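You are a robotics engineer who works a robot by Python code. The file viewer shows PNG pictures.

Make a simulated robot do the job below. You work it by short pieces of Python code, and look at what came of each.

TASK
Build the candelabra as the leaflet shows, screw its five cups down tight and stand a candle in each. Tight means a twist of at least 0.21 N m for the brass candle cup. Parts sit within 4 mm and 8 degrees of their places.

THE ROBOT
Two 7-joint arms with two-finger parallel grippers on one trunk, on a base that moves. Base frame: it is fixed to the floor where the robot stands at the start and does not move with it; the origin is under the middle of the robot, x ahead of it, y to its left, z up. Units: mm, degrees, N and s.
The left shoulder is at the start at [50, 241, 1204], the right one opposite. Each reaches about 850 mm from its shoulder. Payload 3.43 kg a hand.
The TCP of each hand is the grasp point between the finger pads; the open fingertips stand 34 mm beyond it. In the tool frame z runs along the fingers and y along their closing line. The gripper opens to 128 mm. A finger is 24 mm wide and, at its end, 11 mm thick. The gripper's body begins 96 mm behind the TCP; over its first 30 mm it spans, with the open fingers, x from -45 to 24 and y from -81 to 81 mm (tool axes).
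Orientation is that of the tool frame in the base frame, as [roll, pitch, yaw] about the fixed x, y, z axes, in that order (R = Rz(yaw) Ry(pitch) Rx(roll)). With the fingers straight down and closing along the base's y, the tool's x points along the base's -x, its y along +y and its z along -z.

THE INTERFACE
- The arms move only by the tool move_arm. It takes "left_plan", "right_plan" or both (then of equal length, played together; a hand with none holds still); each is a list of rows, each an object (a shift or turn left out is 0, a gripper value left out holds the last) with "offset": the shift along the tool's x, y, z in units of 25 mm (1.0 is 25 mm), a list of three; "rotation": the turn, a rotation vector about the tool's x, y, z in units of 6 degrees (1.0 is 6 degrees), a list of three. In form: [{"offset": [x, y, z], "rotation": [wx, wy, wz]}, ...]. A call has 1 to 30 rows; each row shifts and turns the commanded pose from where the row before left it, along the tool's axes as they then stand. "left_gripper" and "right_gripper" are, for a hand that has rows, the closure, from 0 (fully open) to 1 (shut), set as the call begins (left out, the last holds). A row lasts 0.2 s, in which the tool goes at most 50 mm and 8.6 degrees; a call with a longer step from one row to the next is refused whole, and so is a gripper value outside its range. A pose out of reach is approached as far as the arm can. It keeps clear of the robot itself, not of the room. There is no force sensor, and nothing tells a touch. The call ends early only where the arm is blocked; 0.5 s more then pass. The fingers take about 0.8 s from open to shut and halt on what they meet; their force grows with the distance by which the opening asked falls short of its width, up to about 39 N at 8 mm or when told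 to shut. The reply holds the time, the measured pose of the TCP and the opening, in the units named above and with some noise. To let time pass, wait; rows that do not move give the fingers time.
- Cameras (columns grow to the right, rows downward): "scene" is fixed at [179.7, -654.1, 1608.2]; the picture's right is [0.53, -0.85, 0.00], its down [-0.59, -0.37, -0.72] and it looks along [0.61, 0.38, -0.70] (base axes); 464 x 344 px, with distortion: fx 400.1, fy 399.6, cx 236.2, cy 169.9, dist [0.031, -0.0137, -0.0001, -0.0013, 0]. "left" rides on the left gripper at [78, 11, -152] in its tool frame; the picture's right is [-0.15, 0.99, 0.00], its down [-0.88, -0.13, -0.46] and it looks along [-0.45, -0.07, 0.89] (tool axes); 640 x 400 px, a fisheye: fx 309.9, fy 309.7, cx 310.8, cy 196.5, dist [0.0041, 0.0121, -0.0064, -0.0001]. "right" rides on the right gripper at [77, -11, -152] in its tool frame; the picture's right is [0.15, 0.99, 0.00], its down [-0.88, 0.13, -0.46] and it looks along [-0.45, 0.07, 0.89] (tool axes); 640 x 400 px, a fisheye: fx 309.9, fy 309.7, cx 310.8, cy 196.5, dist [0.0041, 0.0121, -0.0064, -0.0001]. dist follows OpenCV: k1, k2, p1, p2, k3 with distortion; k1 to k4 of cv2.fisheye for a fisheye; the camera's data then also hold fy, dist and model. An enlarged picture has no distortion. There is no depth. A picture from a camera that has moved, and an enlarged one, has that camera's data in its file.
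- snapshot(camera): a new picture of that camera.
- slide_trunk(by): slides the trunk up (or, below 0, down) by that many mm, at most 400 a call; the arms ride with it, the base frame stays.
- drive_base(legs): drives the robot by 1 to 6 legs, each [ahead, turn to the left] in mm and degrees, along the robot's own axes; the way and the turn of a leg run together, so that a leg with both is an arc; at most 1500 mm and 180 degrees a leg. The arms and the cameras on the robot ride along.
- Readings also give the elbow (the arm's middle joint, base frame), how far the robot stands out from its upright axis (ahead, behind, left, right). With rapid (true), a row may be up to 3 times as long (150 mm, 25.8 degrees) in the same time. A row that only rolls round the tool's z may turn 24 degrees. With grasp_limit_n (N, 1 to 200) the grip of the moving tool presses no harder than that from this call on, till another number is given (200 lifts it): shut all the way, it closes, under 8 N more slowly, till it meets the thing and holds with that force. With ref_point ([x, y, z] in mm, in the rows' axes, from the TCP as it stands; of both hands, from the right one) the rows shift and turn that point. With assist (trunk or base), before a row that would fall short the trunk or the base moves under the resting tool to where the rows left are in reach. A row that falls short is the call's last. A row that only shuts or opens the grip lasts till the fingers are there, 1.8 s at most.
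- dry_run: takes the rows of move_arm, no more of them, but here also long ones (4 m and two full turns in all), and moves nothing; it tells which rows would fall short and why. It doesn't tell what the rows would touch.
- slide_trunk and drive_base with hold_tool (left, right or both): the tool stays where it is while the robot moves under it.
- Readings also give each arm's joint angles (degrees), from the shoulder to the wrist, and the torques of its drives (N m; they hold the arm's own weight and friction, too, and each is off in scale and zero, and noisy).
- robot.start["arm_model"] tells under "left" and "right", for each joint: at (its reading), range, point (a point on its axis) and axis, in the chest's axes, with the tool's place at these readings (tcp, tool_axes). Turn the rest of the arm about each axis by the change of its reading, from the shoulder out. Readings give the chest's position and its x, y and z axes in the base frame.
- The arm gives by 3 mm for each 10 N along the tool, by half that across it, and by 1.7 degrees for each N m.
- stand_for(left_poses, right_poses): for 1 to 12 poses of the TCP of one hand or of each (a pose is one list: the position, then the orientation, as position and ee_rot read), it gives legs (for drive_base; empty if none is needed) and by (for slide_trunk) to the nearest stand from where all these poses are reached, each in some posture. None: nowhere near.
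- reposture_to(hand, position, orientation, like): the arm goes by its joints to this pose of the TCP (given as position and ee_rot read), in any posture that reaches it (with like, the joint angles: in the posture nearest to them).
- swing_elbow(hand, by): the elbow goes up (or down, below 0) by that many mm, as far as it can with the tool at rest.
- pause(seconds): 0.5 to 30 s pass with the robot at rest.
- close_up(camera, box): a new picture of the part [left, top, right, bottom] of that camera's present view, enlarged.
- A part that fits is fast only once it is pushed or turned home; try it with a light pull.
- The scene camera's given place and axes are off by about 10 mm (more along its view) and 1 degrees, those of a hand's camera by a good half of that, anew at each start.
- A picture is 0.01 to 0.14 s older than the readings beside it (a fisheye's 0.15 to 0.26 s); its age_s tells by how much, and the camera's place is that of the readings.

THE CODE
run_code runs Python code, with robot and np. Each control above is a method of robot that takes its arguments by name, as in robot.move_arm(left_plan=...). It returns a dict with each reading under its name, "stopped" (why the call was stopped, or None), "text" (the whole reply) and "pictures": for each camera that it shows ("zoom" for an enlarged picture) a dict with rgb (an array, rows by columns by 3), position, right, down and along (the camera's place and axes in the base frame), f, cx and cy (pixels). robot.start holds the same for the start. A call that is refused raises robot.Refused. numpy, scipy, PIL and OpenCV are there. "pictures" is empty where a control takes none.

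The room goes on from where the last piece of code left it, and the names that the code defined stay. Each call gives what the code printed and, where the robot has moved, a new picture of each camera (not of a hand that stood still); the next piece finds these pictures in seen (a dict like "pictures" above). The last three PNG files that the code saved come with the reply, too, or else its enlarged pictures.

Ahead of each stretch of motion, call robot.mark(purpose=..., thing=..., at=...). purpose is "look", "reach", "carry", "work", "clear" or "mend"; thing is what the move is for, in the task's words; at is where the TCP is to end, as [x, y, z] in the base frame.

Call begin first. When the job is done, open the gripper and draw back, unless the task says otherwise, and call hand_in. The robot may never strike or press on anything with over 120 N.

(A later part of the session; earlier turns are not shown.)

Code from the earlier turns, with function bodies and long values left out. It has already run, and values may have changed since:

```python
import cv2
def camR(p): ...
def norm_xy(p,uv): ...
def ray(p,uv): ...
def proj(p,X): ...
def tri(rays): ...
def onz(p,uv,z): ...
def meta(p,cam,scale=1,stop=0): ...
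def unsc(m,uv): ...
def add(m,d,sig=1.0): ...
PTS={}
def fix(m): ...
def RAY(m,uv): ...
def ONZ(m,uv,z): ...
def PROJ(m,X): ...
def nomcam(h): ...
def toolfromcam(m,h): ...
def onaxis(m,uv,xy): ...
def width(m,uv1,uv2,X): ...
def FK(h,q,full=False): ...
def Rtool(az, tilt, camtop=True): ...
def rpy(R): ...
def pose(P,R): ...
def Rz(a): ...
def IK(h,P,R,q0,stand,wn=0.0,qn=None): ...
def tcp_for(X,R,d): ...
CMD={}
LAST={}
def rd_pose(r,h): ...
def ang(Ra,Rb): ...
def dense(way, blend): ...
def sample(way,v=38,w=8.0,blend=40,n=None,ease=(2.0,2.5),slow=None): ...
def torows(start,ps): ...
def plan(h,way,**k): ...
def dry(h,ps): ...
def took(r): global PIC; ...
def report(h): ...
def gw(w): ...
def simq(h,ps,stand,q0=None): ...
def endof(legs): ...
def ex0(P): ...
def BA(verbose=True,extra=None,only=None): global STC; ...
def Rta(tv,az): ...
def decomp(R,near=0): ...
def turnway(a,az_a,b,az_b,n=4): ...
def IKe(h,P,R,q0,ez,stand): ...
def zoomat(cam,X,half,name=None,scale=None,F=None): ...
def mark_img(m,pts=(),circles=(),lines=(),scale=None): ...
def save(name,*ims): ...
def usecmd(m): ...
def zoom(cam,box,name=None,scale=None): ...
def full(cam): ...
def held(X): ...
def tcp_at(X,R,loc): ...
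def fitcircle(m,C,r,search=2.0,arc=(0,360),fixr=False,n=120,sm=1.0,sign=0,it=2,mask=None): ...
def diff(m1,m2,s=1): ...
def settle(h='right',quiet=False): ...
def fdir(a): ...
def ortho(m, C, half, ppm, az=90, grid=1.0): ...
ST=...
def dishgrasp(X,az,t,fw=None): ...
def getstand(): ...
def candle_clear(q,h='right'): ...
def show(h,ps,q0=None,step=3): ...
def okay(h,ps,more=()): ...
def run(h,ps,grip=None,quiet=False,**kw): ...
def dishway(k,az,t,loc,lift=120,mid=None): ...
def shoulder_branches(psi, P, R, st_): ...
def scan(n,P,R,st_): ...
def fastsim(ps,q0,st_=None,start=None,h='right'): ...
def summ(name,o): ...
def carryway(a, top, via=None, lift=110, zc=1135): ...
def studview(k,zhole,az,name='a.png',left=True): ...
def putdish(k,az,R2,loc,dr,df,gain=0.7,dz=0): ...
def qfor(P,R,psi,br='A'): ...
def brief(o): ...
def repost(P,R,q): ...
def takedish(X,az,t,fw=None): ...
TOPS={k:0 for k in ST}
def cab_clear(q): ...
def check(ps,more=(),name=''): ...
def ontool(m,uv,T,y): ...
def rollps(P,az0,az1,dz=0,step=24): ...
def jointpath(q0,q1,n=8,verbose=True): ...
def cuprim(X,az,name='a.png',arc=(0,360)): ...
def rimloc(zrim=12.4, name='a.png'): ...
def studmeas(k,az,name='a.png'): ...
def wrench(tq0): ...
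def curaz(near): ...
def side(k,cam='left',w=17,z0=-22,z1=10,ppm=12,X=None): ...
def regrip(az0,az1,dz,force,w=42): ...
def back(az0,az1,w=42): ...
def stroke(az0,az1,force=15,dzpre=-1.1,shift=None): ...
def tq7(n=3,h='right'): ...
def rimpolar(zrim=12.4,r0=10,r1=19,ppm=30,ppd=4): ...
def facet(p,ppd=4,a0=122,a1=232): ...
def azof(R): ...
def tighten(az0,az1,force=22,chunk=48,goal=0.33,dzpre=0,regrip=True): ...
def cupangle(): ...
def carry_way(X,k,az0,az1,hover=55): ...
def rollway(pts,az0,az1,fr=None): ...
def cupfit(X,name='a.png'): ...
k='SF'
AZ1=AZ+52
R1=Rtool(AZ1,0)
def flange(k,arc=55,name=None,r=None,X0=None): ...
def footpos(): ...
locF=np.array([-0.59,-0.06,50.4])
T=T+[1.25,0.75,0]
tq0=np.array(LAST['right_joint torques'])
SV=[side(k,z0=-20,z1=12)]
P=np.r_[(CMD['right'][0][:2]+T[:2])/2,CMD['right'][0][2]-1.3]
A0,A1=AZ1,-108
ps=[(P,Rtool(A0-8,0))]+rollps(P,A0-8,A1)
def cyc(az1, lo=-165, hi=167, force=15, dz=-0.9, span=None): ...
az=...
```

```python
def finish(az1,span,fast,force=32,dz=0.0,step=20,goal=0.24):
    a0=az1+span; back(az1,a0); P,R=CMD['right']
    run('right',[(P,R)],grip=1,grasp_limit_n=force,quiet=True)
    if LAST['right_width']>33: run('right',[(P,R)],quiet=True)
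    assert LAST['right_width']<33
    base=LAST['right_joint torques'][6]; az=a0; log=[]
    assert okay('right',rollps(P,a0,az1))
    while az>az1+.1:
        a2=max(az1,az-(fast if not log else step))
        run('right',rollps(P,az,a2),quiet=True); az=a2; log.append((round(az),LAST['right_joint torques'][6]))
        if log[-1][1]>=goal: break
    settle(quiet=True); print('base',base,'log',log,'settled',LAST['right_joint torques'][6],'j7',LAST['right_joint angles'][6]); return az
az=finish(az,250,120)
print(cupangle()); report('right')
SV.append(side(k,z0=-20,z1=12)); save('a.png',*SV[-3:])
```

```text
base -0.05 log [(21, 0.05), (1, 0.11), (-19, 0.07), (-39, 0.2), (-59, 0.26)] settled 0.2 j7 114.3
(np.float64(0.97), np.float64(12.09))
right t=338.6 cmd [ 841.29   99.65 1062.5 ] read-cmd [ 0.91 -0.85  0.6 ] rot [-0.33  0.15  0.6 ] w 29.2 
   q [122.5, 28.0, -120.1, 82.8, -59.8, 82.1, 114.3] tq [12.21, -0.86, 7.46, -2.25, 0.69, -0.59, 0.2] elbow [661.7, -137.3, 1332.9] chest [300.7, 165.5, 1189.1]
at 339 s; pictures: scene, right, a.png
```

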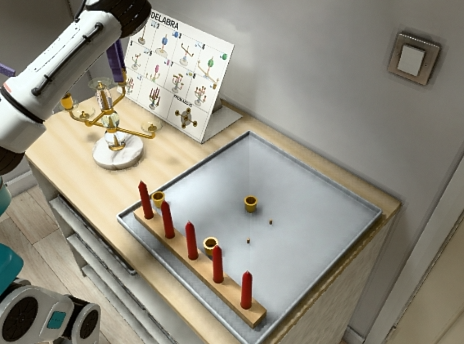

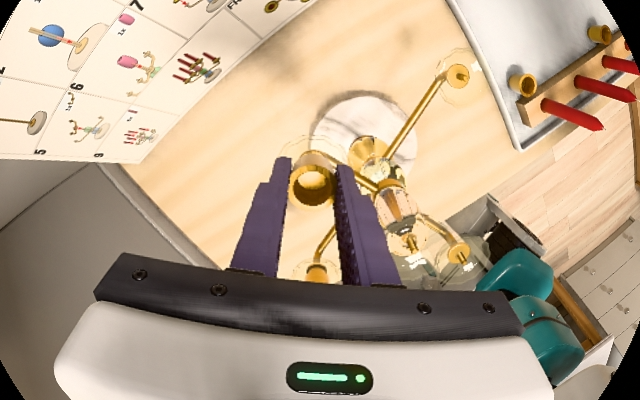

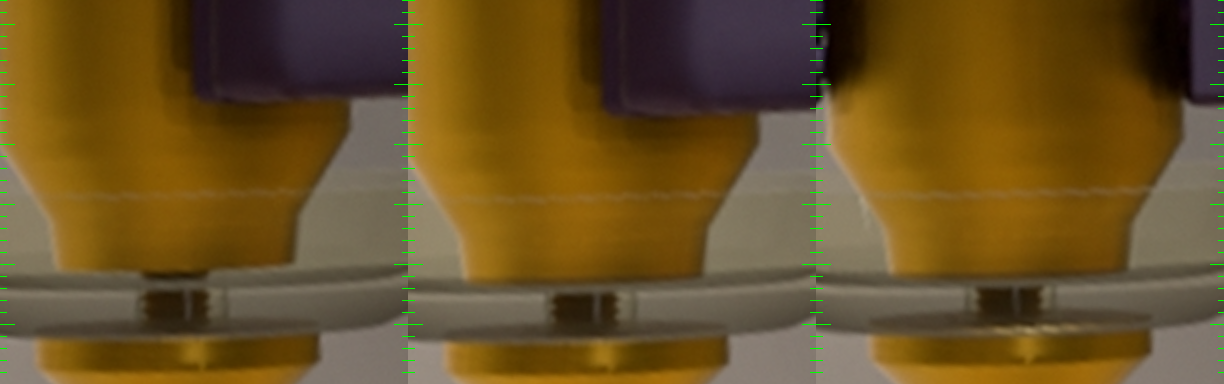

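```python
P=CMD['right'][0]
for a in (-80,-86):
    run('right',rollps(P,az,a),quiet=True); az=a; t=LAST['right_joint torques']; settle(quiet=True)
    p,m=rimpolar(r0=14.5,r1=18,ppm=80)
    print(az,'imm',t[4:],'settled',LAST['right_joint torques'][4:],'w',LAST['right_width'],'cup angle',cupangle())
save('b.png',p); SV.append(side(k,z0=-20,z1=12)); save('a.png',*SV[-3:])
zoomat('scene',[759,85,900],130,'c.png')
```

```text
-80 imm [0.91, -0.89, 0.37] settled [0.72, -0.54, 0.27] w 29.5 cup angle (np.float64(1.68), np.float64(1.44))
-86 imm [0.9, -0.66, 0.38] settled [0.76, -0.58, 0.28] w 29.5 cup angle (np.float64(7.3), np.float64(2.25))
at 341 s; pictures: scene, right, b.png, a.png, c.png
```

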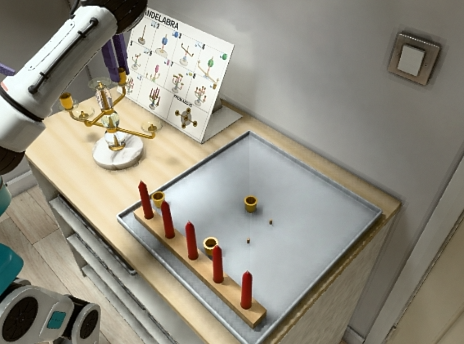

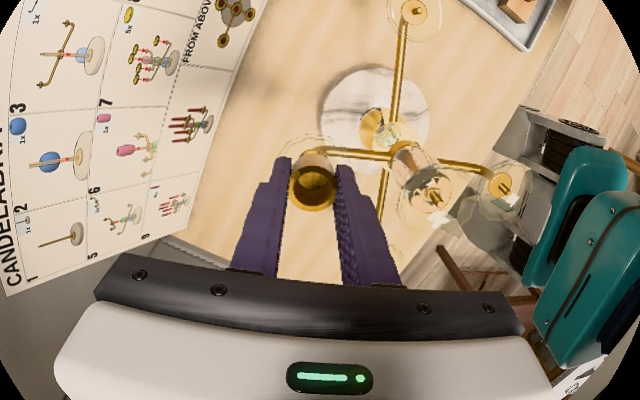

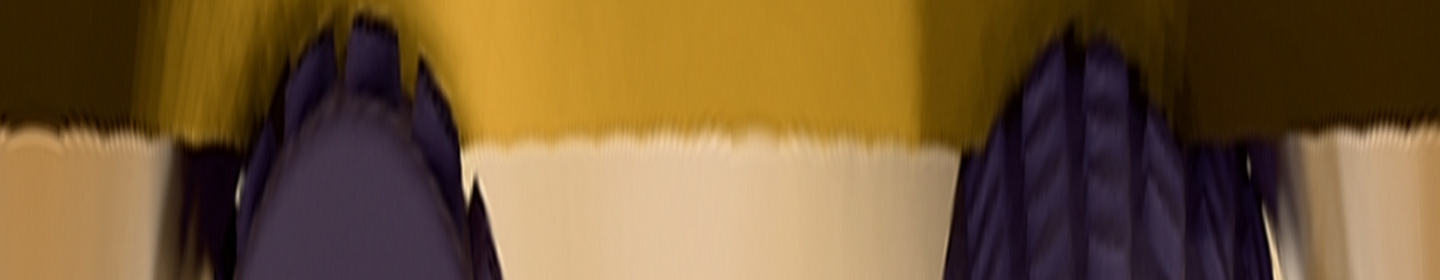

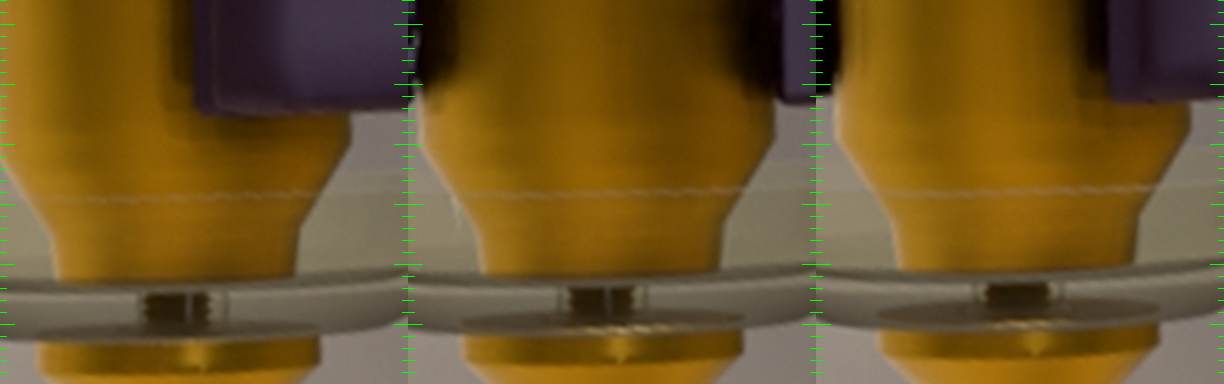

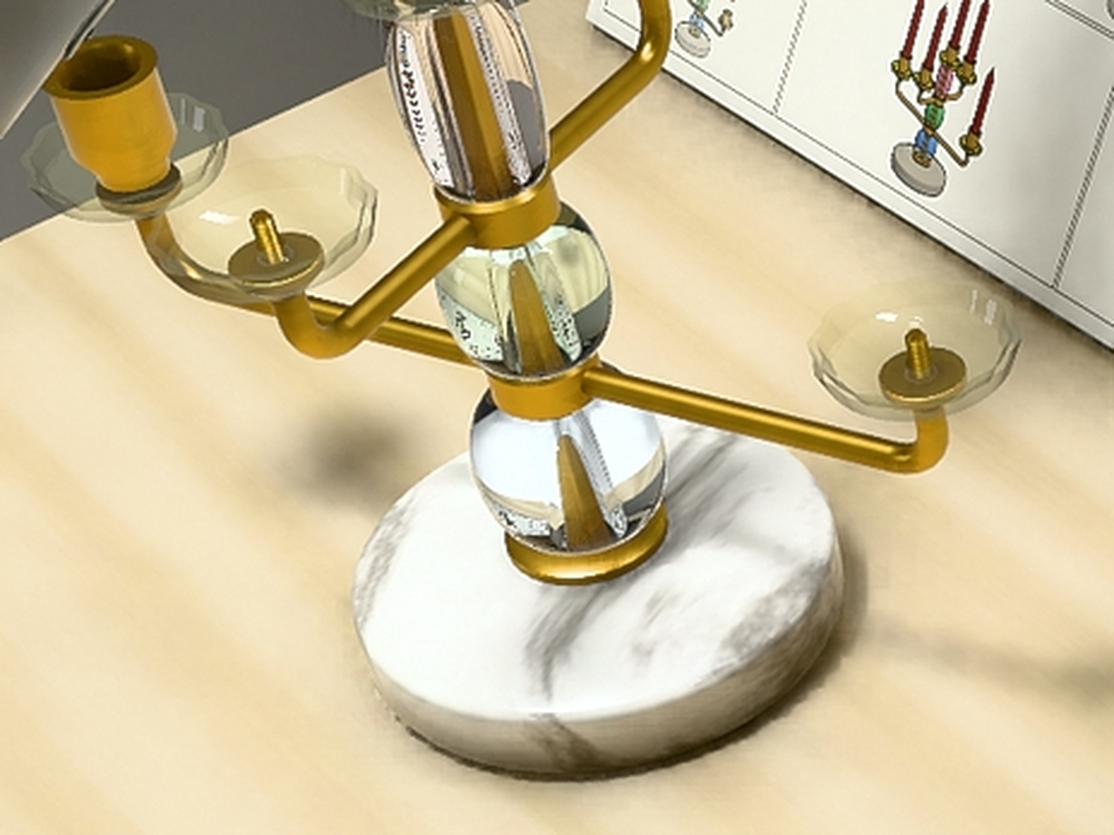

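```python
a=side('C',w=32,z0=-30,z1=8,ppm=10); b=side('SN',w=32,z0=-30,z1=8,ppm=10); c=side('LL',w=32,z0=-20,z1=18,ppm=10)
save('a.png',a,b)
m=zoomat('left',[759,85,930],140,'b.png')
m=zoomat('right',[759,85,950],130,scale=1); 
az_=azof(CMD['right'][1])
save('c.png',ortho(m,ST['SN'],30,8,90,grid=5),ortho(m,ST['C'],30,8,90,grid=5),ortho(zoomat('right',ST['LR'],40,scale=1),ST['LR'],30,8,90,grid=5))
```

```text
at 341 s; pictures: a.png, b.png, c.png
```

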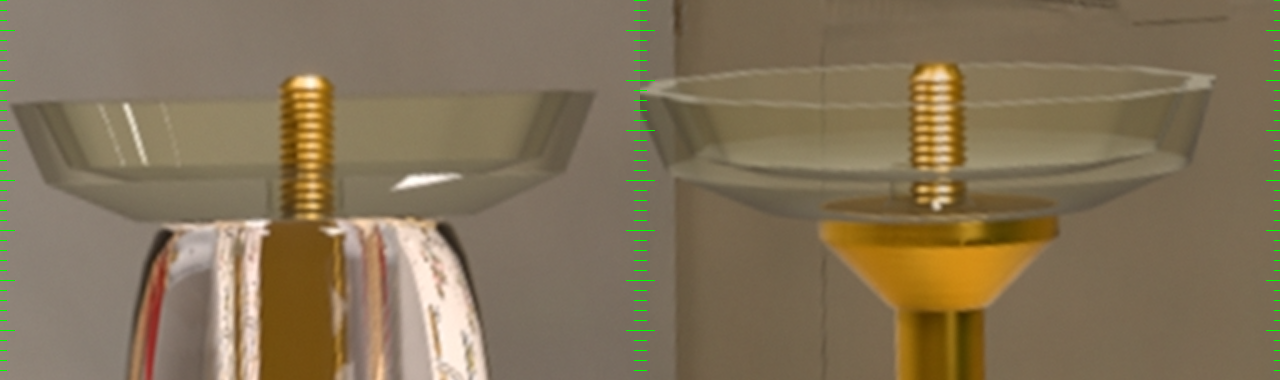

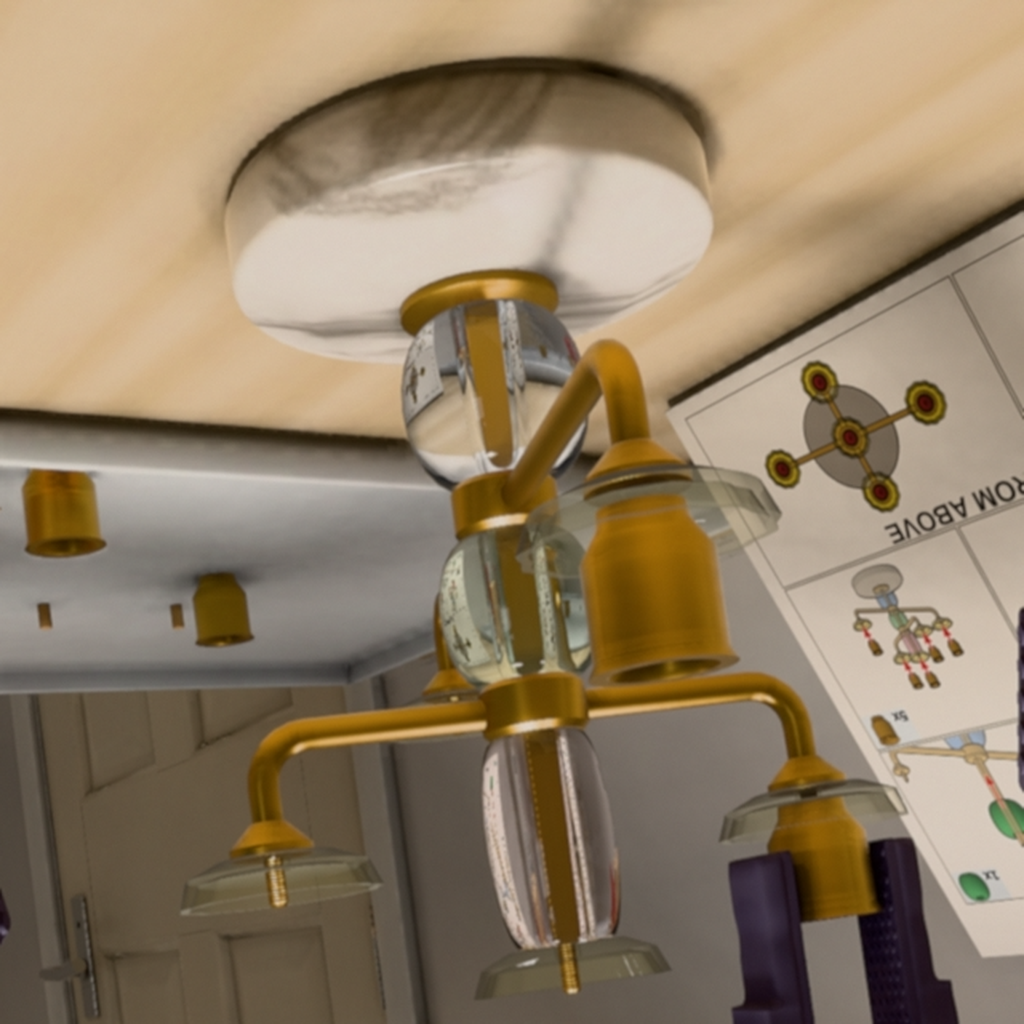

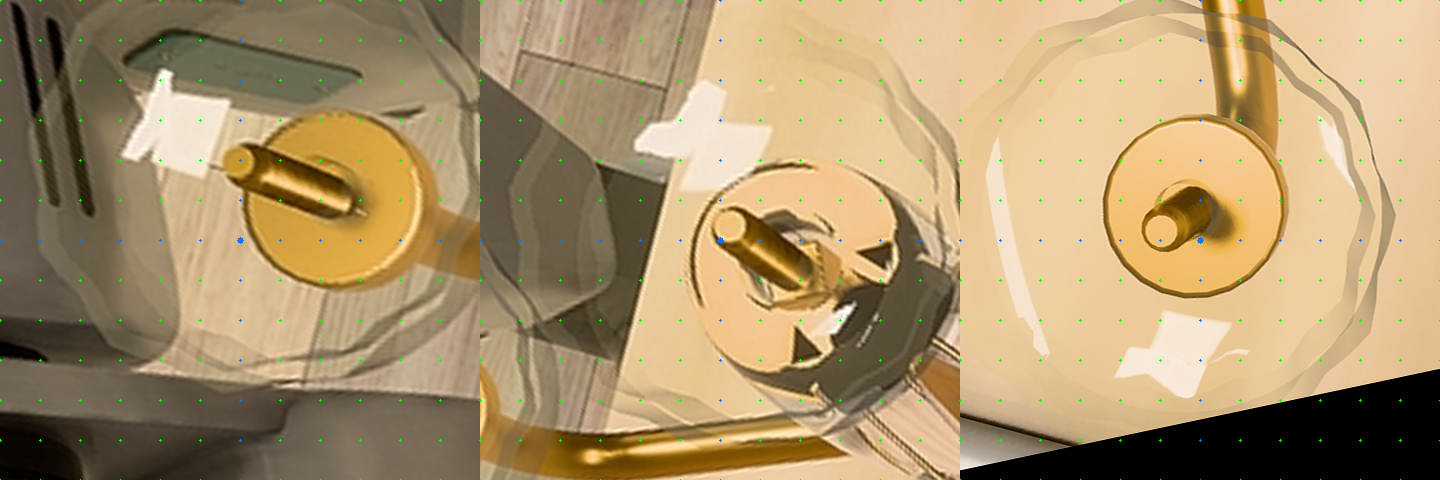

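```python
P,R=CMD['right']
robot.mark(purpose='clear',thing='brass candle cup',at=[float(P[0]),float(P[1]),1130.])
run('right',[(P,R),(P,R)],grip=1,grasp_limit_n=6,quiet=True); print(LAST['right_joint torques'][4:],LAST['right_width'])
run('right',[(P,R)],grip=gw(45),quiet=True); settle()
TOPS['SF']=28
m=zoomat('right',[759,85,950],130,scale=1)
save('c.png',ortho(m,ST['SN'],30,8,90,grid=5),ortho(m,ST['C'],30,8,90,grid=5),ortho(zoomat('right',ST['LR'],40,scale=1),ST['LR'],30,8,90,grid=5))
a=side('C',w=32,z0=-30,z1=8,ppm=10); b=side('SF',w=32,z0=-25,z1=13,ppm=10); save('a.png',a,b)
```

```text
[0.34, -0.02, -0.01] 30.1
right t=342.6 cmd [ 841.29   99.65 1062.5 ] read-cmd [-1.49 -0.55  1.4 ] rot [ 0.21 -0.09  0.4 ] w 45.1 
   q [125.7, 26.8, -124.8, 83.4, -56.2, 79.1, 140.7] tq [12.35, 0.04, 6.58, -2.99, -0.02, 0.07, -0.09] elbow [658.1, -135.9, 1344.4] chest [301.2, 164.0, 1187.9]
at 343 s; pictures: scene, right, c.png, a.png
```

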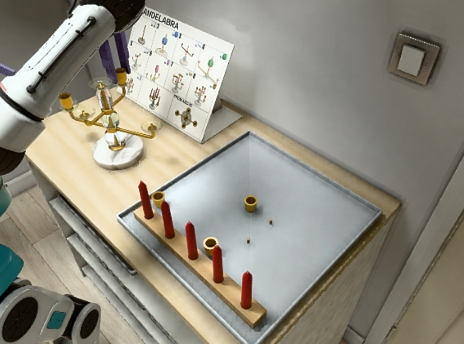

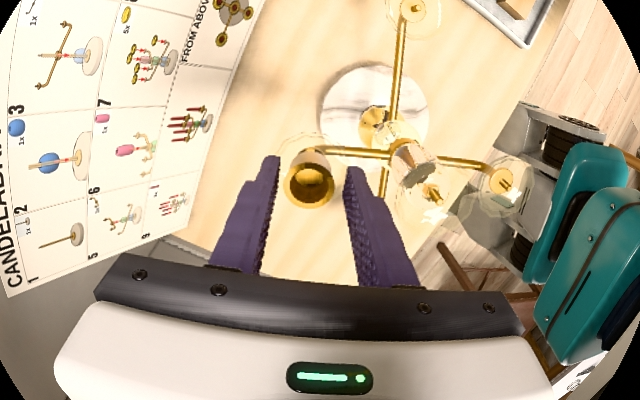

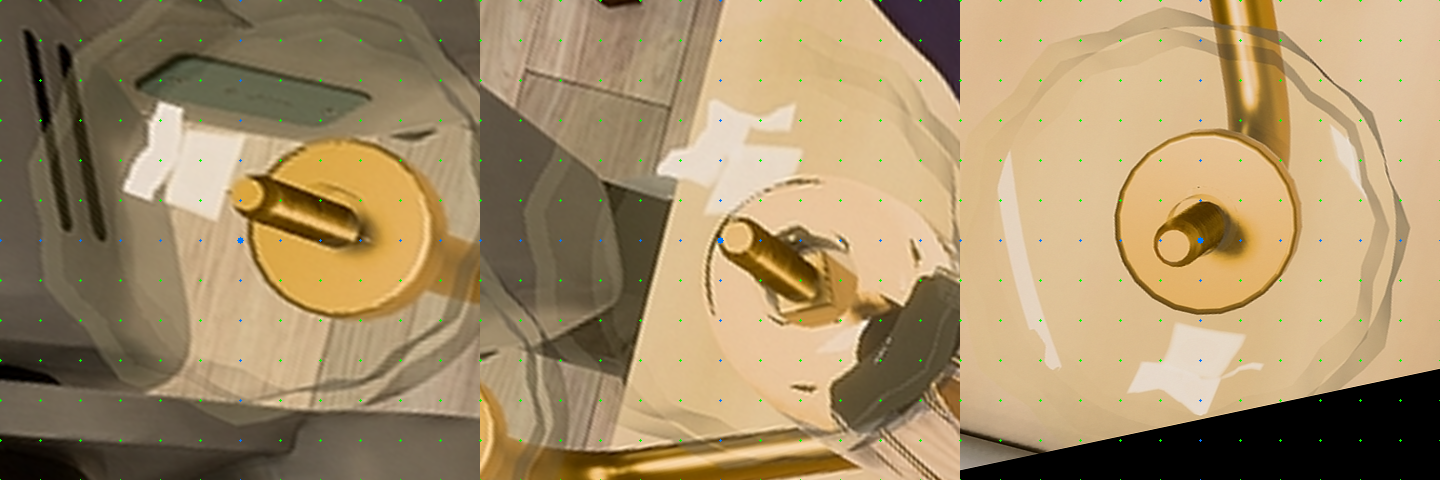

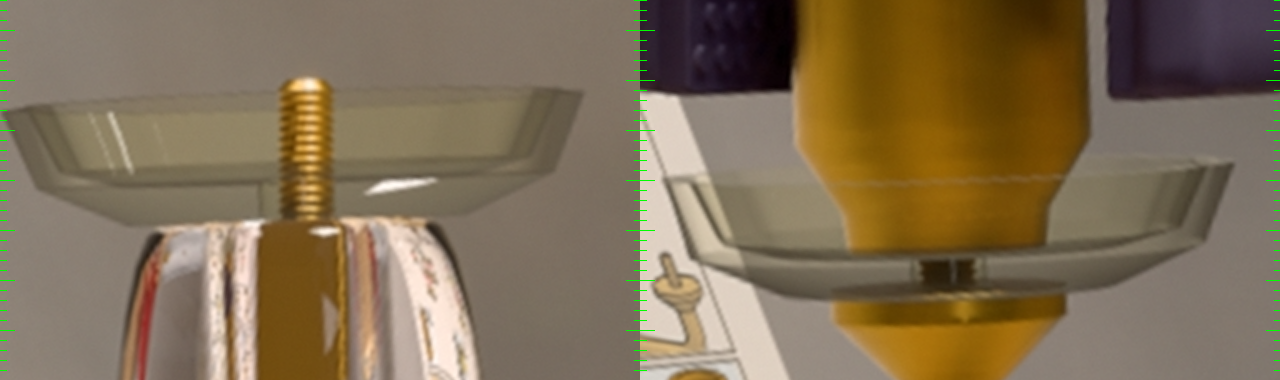

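```python
ST['SN']=ST['SN']+[0.3,5.5,0.8]; ST['LR']=ST['LR']+[-3.8,0,0]; ST['C']=ST['C']+[1.5,0.3,0]; ST['SF']=np.array([841.,97.5,1024.])
P,R=CMD['right']; az=azof(R); print(az)
ps=plan('right',[(np.r_[P[:2],1110],R),(np.r_[P[0]-8,P[1]-25,1135],Rtool(az+24,0))])
q0=summ('lift',fastsim(ps,LAST['right_joint angles']))
for c,psi,a,z in (('cupC',78,160,940),('cupD',75,175,1010),('cupE',68,165,1010)):
    X=PTS[c]; q1=qfor(np.r_[X[:2],z],Rtool(a,0),psi); print(c,None if q1 is None else np.round(q1))
    if q1 is not None: jointpath(q0,q1,9)
```

```text
-86.0
lift         [ 130.   30. -119.   81.  -56.   90.  115.] err 0.3 elz 1359 margin 22 j3 cand 299 rows 7
cupC [ -13.   81.   21.   88. -100.   97. -154.]
   [ 833.   75. 1101.] tilt 0 cand 302 cab 313
   [ 819.  102. 1048.] tilt 12 cand 271 cab 262
   [ 815.  100. 1007.] tilt 22 cand 225 cab 223
   [819.  68. 968.] tilt 29 cand 177 cab 214
   [823.   6. 927.] tilt 32 cand 130 cab 216
   [817. -79. 890.] tilt 29 cand 104 cab 238
   [ 800. -177.  870.] tilt 22 cand 112 cab 285
   [ 779. -273.  876.] tilt 12 cand 140 cab 336
   [ 767. -350.  906.] tilt 0 cand 176 cab 351
cupD [  -6.   82.   23.  133.  -84.  108. -122.]
   [ 833.   75. 1101.] tilt 0 cand 302 cab 313
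   [ 782.  107. 1049.] tilt 12 cand 273 cab 256
   [ 744.  113. 1022.] tilt 22 cand 231 cab 219
   [ 722.   96. 1005.] tilt 29 cand 186 cab 205
   [710.  60. 990.] tilt 31 cand 143 cab 213
   [699.  10. 975.] tilt 29 cand 116 cab 241
   [686. -46. 965.] tilt 22 cand 126 cab 274
   [ 672. -101.  965.] tilt 12 cand 157 cab 300
   [ 661. -144.  976.] tilt 0 cand 191 cab 310
cupE None
at 343 s; pictures: none, as the robot has not moved
```

```python
P,R=CMD['right']
for c,a,z in (('cupC',150,935),('cupD',150,935),('cupE',150,935)):
    X=PTS[c]
    pts=[P,np.r_[P[:2],1110],[835,40,1125],np.r_[0.5*X[:2]+0.5*np.array([835,40]),1075],np.r_[X[:2],1010],np.r_[X[:2],z]]
    way=rollway(pts,az,a,[0,0.08,0.25,0.6,0.9,1]); ps=sample(way,v=42,w=8.5,ease=(0.6,1.0),n=30)
    more=[(np.r_[X[:2],zz],Rtool(a,0)) for zz in (900,873)]
    o=fastsim(ps+more,LAST['right_joint angles']); summ(c,o)
    for i in range(8,len(o),4): print('  ',np.round((ps+more)[i][0]),np.round(o[i][0]),np.round(o[i][2]),round(o[i][1],1))
    print(okay('right',ps,more))
```

```text
cupC         [ 117.   91. -130.   86.  -89.   76. -144.] err 0.3 elz 1180 margin 12 j6 cand 180 rows 32
   [ 830.   12. 1118.] [ 128.   42. -115.   88.  -63.   93.   67.] [ 631. -212. 1330.] 0.0
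   [ 817.  -63. 1099.] [ 128.   55. -115.   95.  -69.   96.   31.] [ 602. -270. 1298.] 0.0
   [ 804. -139. 1079.] [ 128.   68. -115.   98.  -75.   99.   -9.] [ 564. -314. 1264.] 0.0
   [ 789. -225. 1052.] [ 128.   80. -116.   97.  -82.  101.  -53.] [ 521. -345. 1226.] 0.2
   [ 773. -313. 1022.] [ 128.   89. -116.   91.  -89.  102. -100.] [ 484. -361. 1195.] 0.0
   [ 767. -350.  951.] [ 124.   93. -122.   88.  -92.   92. -138.] [ 467. -365. 1179.] 0.0
True
cupD         [ 111.   92. -129.  132. -103.   78.  -97.] err 0.3 elz 1177 margin 9 j4 cand 142 rows 32
   [ 823.   27. 1118.] [ 128.   41. -115.   89.  -62.   92.   69.] [ 633. -206. 1333.] 0.0
   [ 789.   -9. 1099.] [ 128.   51. -113.  101.  -66.   93.   41.] [ 613. -251. 1310.] 0.0
   [ 755.  -45. 1079.] [ 127.   61. -111.  111.  -70.   95.   10.] [ 586. -291. 1283.] 0.0
   [ 717.  -85. 1052.] [ 127.   73. -111.  121.  -74.   97.  -22.] [ 546. -329. 1246.] 0.0
   [ 677. -127. 1022.] [ 126.   87. -112.  130.  -79.  100.  -58.] [ 493. -358. 1203.] 0.0
   [ 661. -144.  951.] [ 120.   95. -119.  134.  -91.   92.  -93.] [ 459. -367. 1175.] 0.0
True
cupE         [ 113.  125. -117.  117. -105.   90. -143.] err 0.3 elz 1115 margin 1 j6 cand 134 rows 32
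   [ 819.   13. 1118.] [ 129.   43. -115.   90.  -63.   93.   69.] [ 627. -217. 1331.] 0.0
   [ 775.  -59. 1099.] [ 131.   60. -114.  105.  -68.   96.   37.] [ 584. -288. 1294.] 0.0
   [ 732. -132. 1079.] [ 133.   77. -114.  115.  -74.  103.    0.] [ 527. -340. 1242.] 0.1
   [ 682. -214. 1052.] [ 136.   97. -112.  121.  -82.  113.  -43.] [ 453. -367. 1168.] 0.0
   [ 631. -299. 1022.] [118. 114. -94. 120. -89. 114. -95.] [ 365. -367. 1136.] 0.0
   [ 610. -335.  951.] [ 115.  123. -103.  119.  -98.  104. -137.] [ 317. -354. 1119.] 0.0
True
at 343 s; pictures: scene
```

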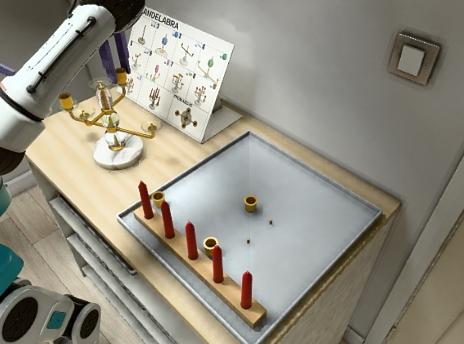

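```python
P,R=CMD['right']; X=PTS['cupD']; AZ=164
pts=[P,np.r_[P[:2],1108],[825,45,1122],[745,-55,1080],np.r_[X[:2]+[8,10],1025],np.r_[X[:2],990]]
way=rollway(pts,az,AZ,[0,0.1,0.3,0.65,0.95,1]); ps=sample(way,v=42,w=8.5,ease=(0.4,0.8),n=30)
print(max(ang(a[1],b[1]) for a,b in zip([CMD['right']]+ps[:-1],ps)), np.round([p[0] for p in ps[:10]]))
more=[(np.r_[X[:2],zz],Rtool(AZ,0)) for zz in (930,873)]
assert check(ps,more,'toD')
robot.mark(purpose='reach',thing='brass candle cup',at=[float(X[0]),float(X[1]),873.])
run('right',ps,quiet=True); settle(); print('cand',candle_clear(LAST['right_joint angles']))
ci,m=cuprim(X,AZ); Xm=cupfit(ci[0])
```

```text
8.429482113692684 [[ 841.  100. 1077.]
 [ 841.  100. 1092.]
 [ 841.   98. 1105.]
 [ 839.   91. 1110.]
 [ 836.   82. 1113.]
 [ 833.   72. 1115.]
 [ 830.   63. 1117.]
 [ 828.   54. 1120.]
 [ 824.   45. 1120.]
 [ 817.   35. 1118.]]
toD          [ 108.   92. -126.  132. -102.   78. -111.] err 0.2 elz 1177 margin 10 j4 cand 142 rows 32
   candelabra clearance 214
right t=349.5 cmd [ 660.74 -144.27  990.  ] read-cmd [ 0.96 -0.43  1.3 ] rot [ 0.17 -0.15  0.3 ] w 45.1 
   q [115.2, 94.0, -105.3, 133.2, -84.3, 98.2, -112.8] tq [3.89, -3.47, 6.6, -0.41, 0.05, 0.08, -0.04] elbow [461.4, -364.9, 1181.8] chest [302.8, 166.2, 1188.6]
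cand 224.13842274168877
inner (array([ 658.81, -144.64,  860.49]), 12.300721383891593, 0.019, 0.99)
inner (array([ 658.81, -144.64,  860.49]), 12.294531935968234, 0.014, 1.0) 
outer (array([ 658.81, -144.64,  860.49]), 16.40328991331709, 0.022, 1.0)
at 349 s; pictures: scene, right, a.png
```

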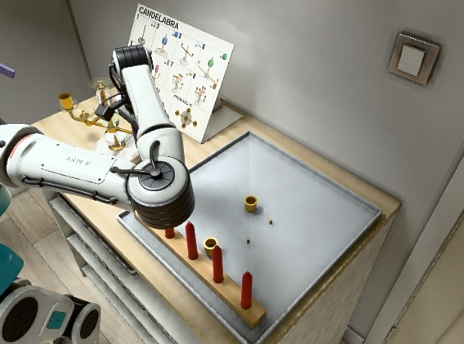

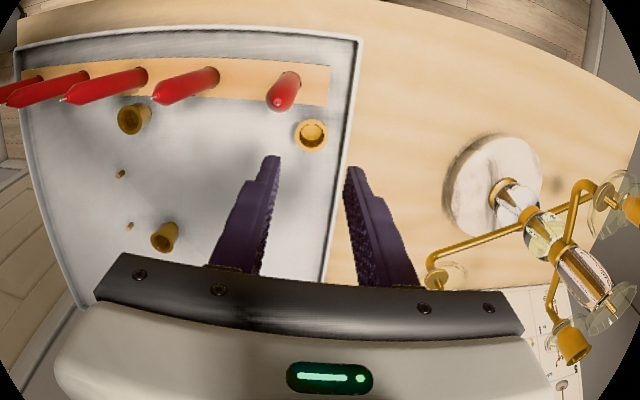

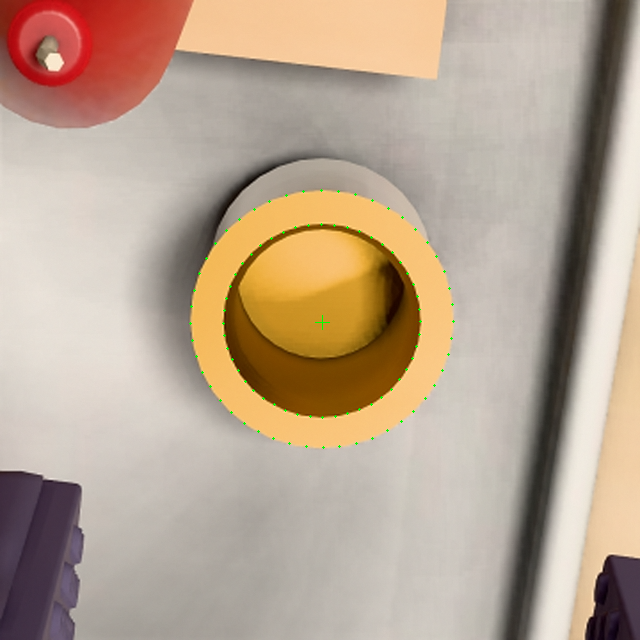

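```python
Rg=Rtool(AZ,0); G=np.array([659.8,-144.7,873.3])
ps=plan('right',[(G+[0,0,50],Rg),(G,Rg)],v=30,blend=8); assert check(ps,name='down')
run('right',ps,quiet=True)
run('right',[CMD['right']],grip=1,grasp_limit_n=15,quiet=True); settle()
loc,rb,rl=rimloc(13)
```

```text
down         [ 102.   93. -120.  132. -103.   77. -112.] err 0.3 elz 1178 margin 9 j4 cand 143 rows 7
   candelabra clearance 215
right t=353.0 cmd [ 659.8 -144.7  873.3] read-cmd [ 1.5 -1.8  0.5] rot [ 0.17 -0.15  0.3 ] w 29.5 
   q [99.1, 92.8, -116.5, 131.5, -102.0, 77.2, -112.5] tq [3.73, -0.64, 6.37, 1.13, 0.02, 0.11, -0.08] elbow [469.1, -363.1, 1179.9] chest [302.8, 166.2, 1188.6]
  bore [ 1.25 -0.07 13.  ] r 12.38 (0.031, 1.0)  lip [ 1.24 -0.07 13.  ] r 16.50 (0.035, 1.0)
at 353 s; pictures: scene, right, a.png
```

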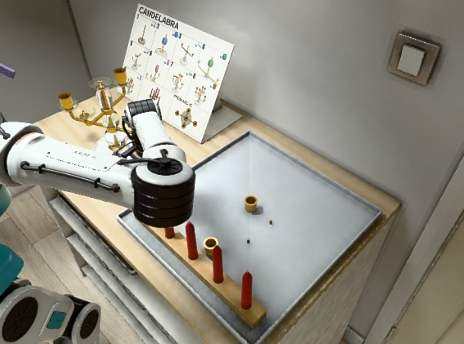

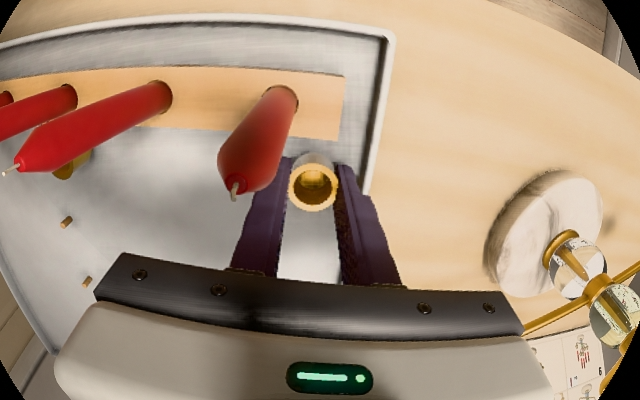

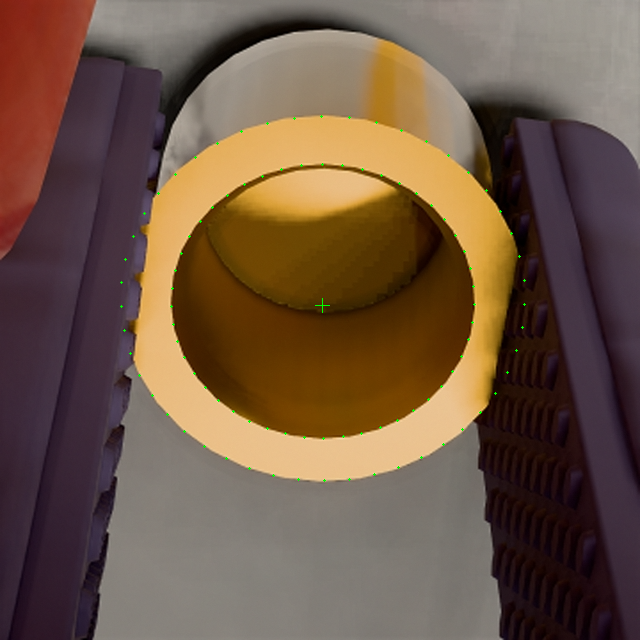

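```python
k='SN'; locF=np.array([1.2,-0.07,50.4]); AZ1=236; R1=Rtool(AZ1,0)
H=tcp_at(ST[k]+[0,0,50],R1,locF)
pts=[CMD['right'][0],np.r_[G[:2],985],[675,-90,1060],[680,0,1120],H]
ps=sample(rollway(pts,AZ,AZ1,[0,0,0.2,0.62,1]),v=40)
more=[(H-[0,0,z],R1) for z in (25,50,60)]
assert check(ps,more,'carry')
robot.mark(purpose='carry',thing='brass candle cup',at=[float(x) for x in H-[0,0,60]])
run('right',ps,quiet=True); settle()
loc,rb,rl=rimloc(13,None)
m=studmeas(k,AZ1)
save('c.png',side(k,w=32,z0=-25,z1=65,ppm=8))
```

```text
carry        [ 112.   46.  -91.  122.  -70.   94. -148.] err 0.2 elz 1272 margin 9 j4 cand 153 rows 18
   candelabra clearance 223
right t=357.0 cmd [ 679.34   76.06 1125.9 ] read-cmd [-1.14 -0.46  0.2 ] rot [ 0.08 -0.06  0.6 ] w 29.5 
   q [120.3, 44.3, -90.2, 116.3, -61.1, 98.7, -150.7] tq [9.11, -0.61, 6.88, -2.61, 0.0, 0.05, -0.07] elbow [641.2, -216.2, 1305.8] chest [302.8, 166.1, 1188.2]
  bore [ 1.23 -0.07 13.  ] r 12.39 (0.032, 1.0)  lip [ 1.22 -0.08 13.  ] r 16.48 (0.036, 0.98)
at 357 s; pictures: scene, right, a.png, c.png
```

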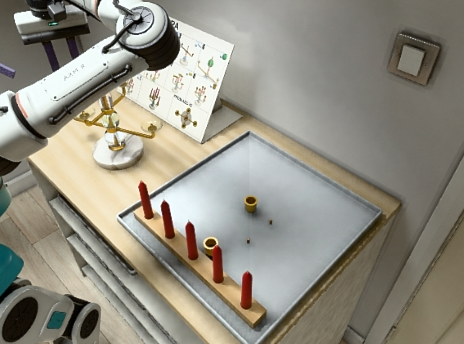

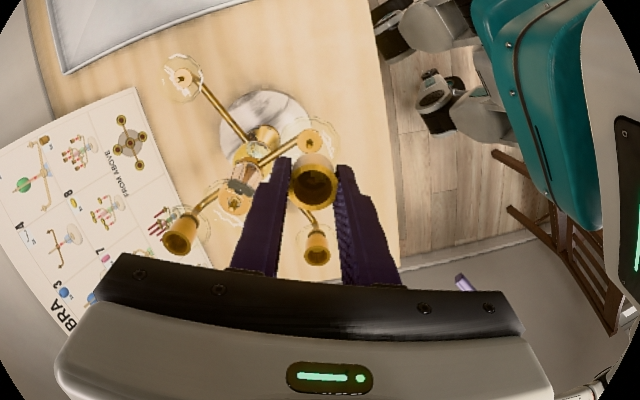

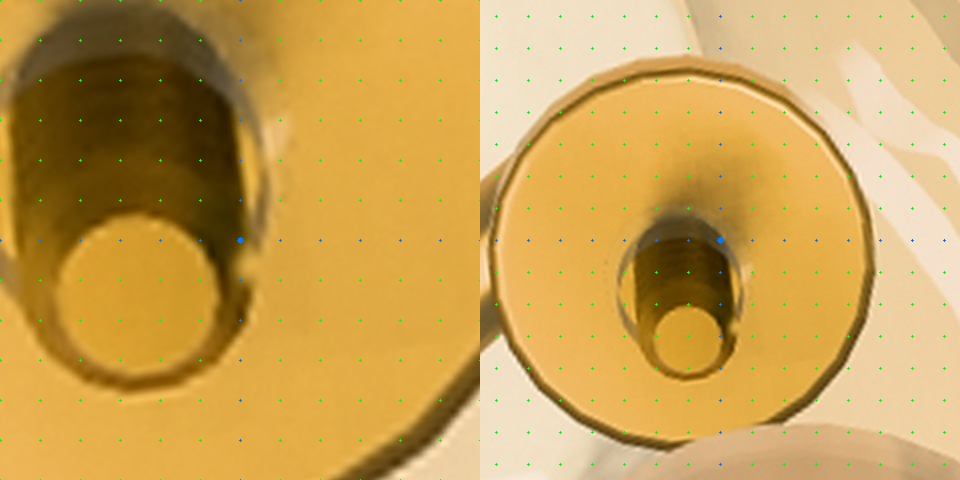

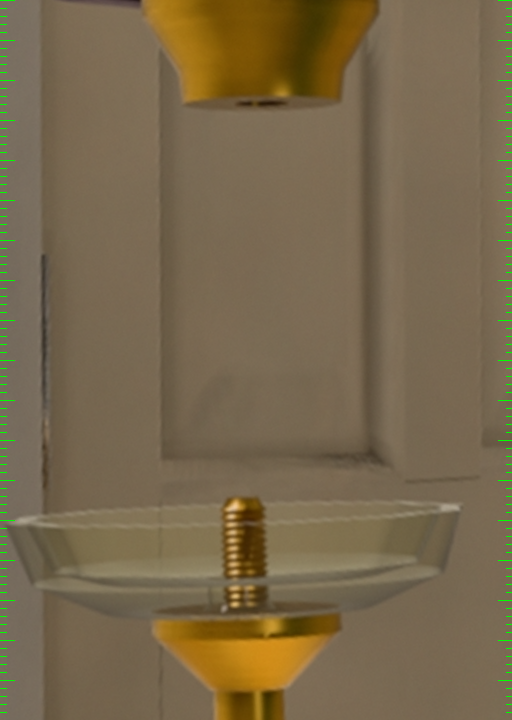

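```python
def outer_flange(k,X0,r=11.9,arc=50):
    # lower outer edge of the flange, seen past the cup
    az=azof(CMD['right'][1]); X=X0-[0,0,17.5]; m=zoomat('right',X,18,scale=1)
    im=ortho(m,X,15,16,az,grid=0); cv2.circle(im,(240,240),int(r*16),(0,255,0),1); return im
T=ST[k]+[2.8,-0.4,0.6]; im_h=outer_flange(k,T)
ps=plan('right',[(tcp_at(T+[0,0,2.2],R1,locF),R1)],v=22); assert okay('right',ps,[(tcp_at(T+[0,0,-9],R1,locF),R1)])
run('right',ps,quiet=True); settle()
save('b.png',im_h,outer_flange(k,T))
save('a.png',side(k,z0=-20,z1=12))
```

```text
right t=358.8 cmd [ 682.14   75.66 1078.7 ] read-cmd [ 1.06 -1.46  0.5 ] rot [-0.  -0.   0.6] w 29.5 
   q [116.2, 45.8, -93.8, 120.1, -66.7, 93.8, -150.4] tq [9.79, -0.73, 7.23, -2.27, 0.04, 0.09, -0.07] elbow [642.3, -223.1, 1286.2] chest [301.1, 166.5, 1187.5]
at 359 s; pictures: scene, right, b.png, a.png
```

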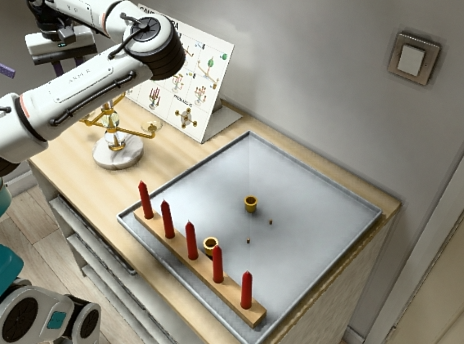

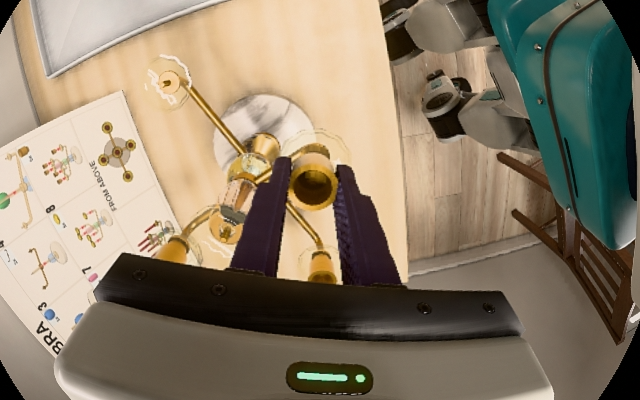

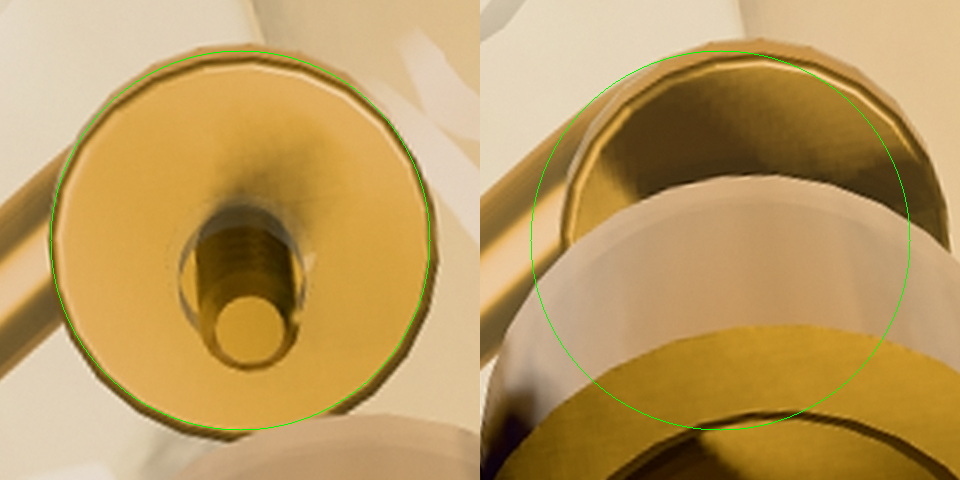

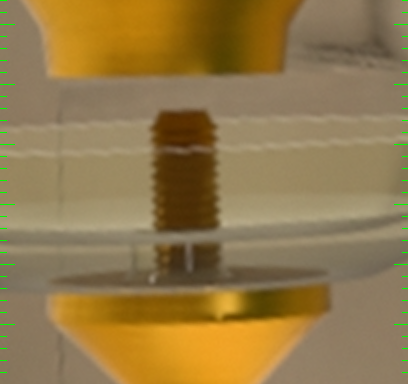

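```python
T0=T.copy(); T=T+[-1.15,0.55,0]
run('right',[(tcp_at(T+[0,0,0.8],R1,locF),R1)],quiet=True); settle()
save('b.png',im_h,outer_flange(k,T))
save('a.png',side(k,z0=-20,z1=12))
```

```text
right t=359.8 cmd [ 680.99   76.21 1077.3 ] read-cmd [ 0.31 -0.51  0.5 ] rot [-0.  -0.   0.6] w 29.5 
   q [116.1, 45.6, -93.8, 120.5, -66.8, 93.6, -149.9] tq [9.21, -0.03, 7.15, -2.25, 0.03, 0.09, -0.08] elbow [641.0, -223.1, 1287.8] chest [301.1, 166.5, 1187.5]
at 360 s; pictures: scene, b.png, a.png
```

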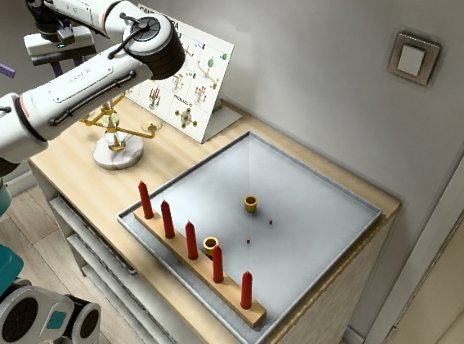

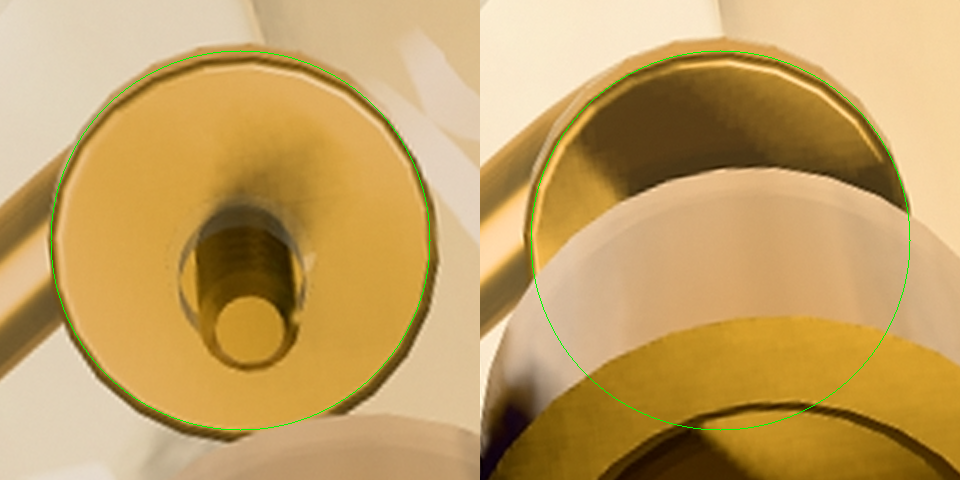

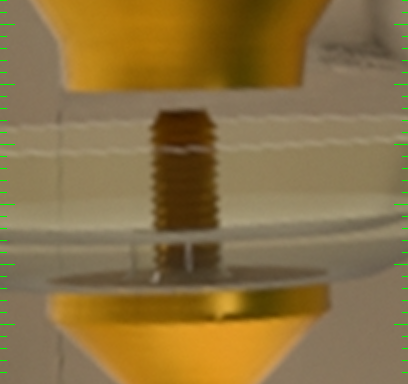

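```python
tq0=np.array(LAST['right_joint torques'])
ps=[(tcp_at(T+d,R1,locF),R1) for d in ([0,0,-2.2],[0,0,-5.5],[-0.3,0,-8.8])]
run('right',ps,quiet=True); settle(); print('force',wrench(tq0))
loc,rb,rl=rimloc(13,None)
SV=[side(k,z0=-20,z1=12)]; save('a.png',*SV)
```

```text
right t=361.2 cmd [ 680.69   76.21 1067.7 ] read-cmd [-1.49 -1.21  0.7 ] rot [-0.11 -0.17  0.4 ] w 29.8 
   q [115.1, 45.8, -94.3, 121.3, -68.0, 92.7, -149.5] tq [9.17, -0.64, 6.99, -2.49, -0.01, -0.02, -0.14] elbow [642.4, -224.5, 1284.0] chest [301.0, 166.5, 1187.5]
force [-0.26 -0.5   0.57]
  bore [ 1.14 -0.07 13.  ] r 12.34 (0.024, 1.0)  lip [ 1.13 -0.09 13.  ] r 16.38 (0.018, 1.0)
at 361 s; pictures: scene, right, a.png
```

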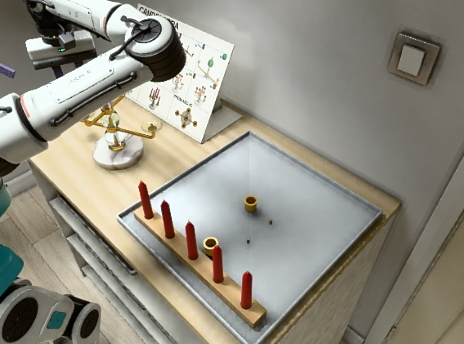

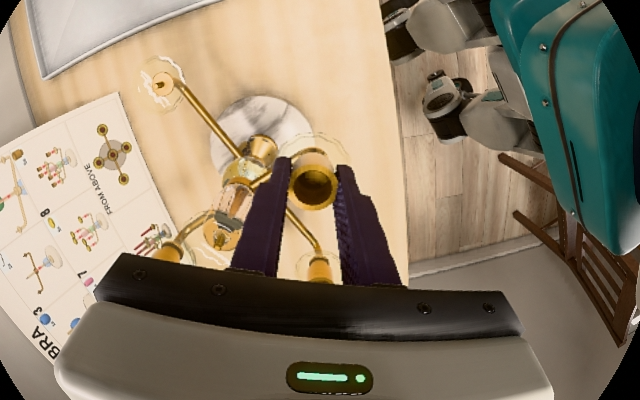

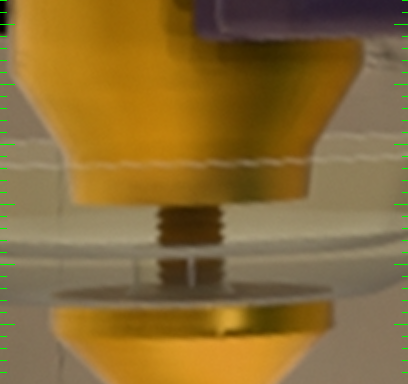

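```python
def stroke1(A0,A1,push=1.4):
    F=footpos(); n=int(np.ceil((A0-8-A1)/23.5)); azs=np.r_[A0-8,np.linspace(A0-8,A1,n+1)[1:]]
    ps=[(tcp_at(F-[0,0,0.6+(push-0.6)*i/n],Rtool(a,0),locF),Rtool(a,0)) for i,a in enumerate(azs)]
    assert check(ps,name='stroke')
    run('right',ps,quiet=True,rapid=True); settle(); return F
robot.mark(purpose='work',thing='brass candle cup',at=[float(x) for x in CMD['right'][0]-[0,0,4]])
F=stroke1(AZ1,-86); az=-86; print('force',wrench(tq0))
SV.append(side(k,z0=-20,z1=12)); save('a.png',*SV)
```

```text
stroke       [ 153.   30. -140.  122.  -45.   63.  154.] err 0.0 elz 1426 margin 7 j3 cand 273 rows 15
   candelabra clearance 254
right t=365.2 cmd [ 679.92   76.37 1066.3 ] read-cmd [ 0.08 -1.17  1.5 ] rot [-0.2  -0.01  0.4 ] w 29.8 
   q [145.5, 35.9, -129.9, 121.5, -52.5, 70.1, 160.3] tq [8.35, -0.37, 6.01, -4.15, -0.55, -0.19, -0.15] elbow [590.5, -194.6, 1396.2] chest [301.3, 165.7, 1188.1]
force [-3.5  -0.35  2.35]
at 365 s; pictures: scene, right, a.png
```

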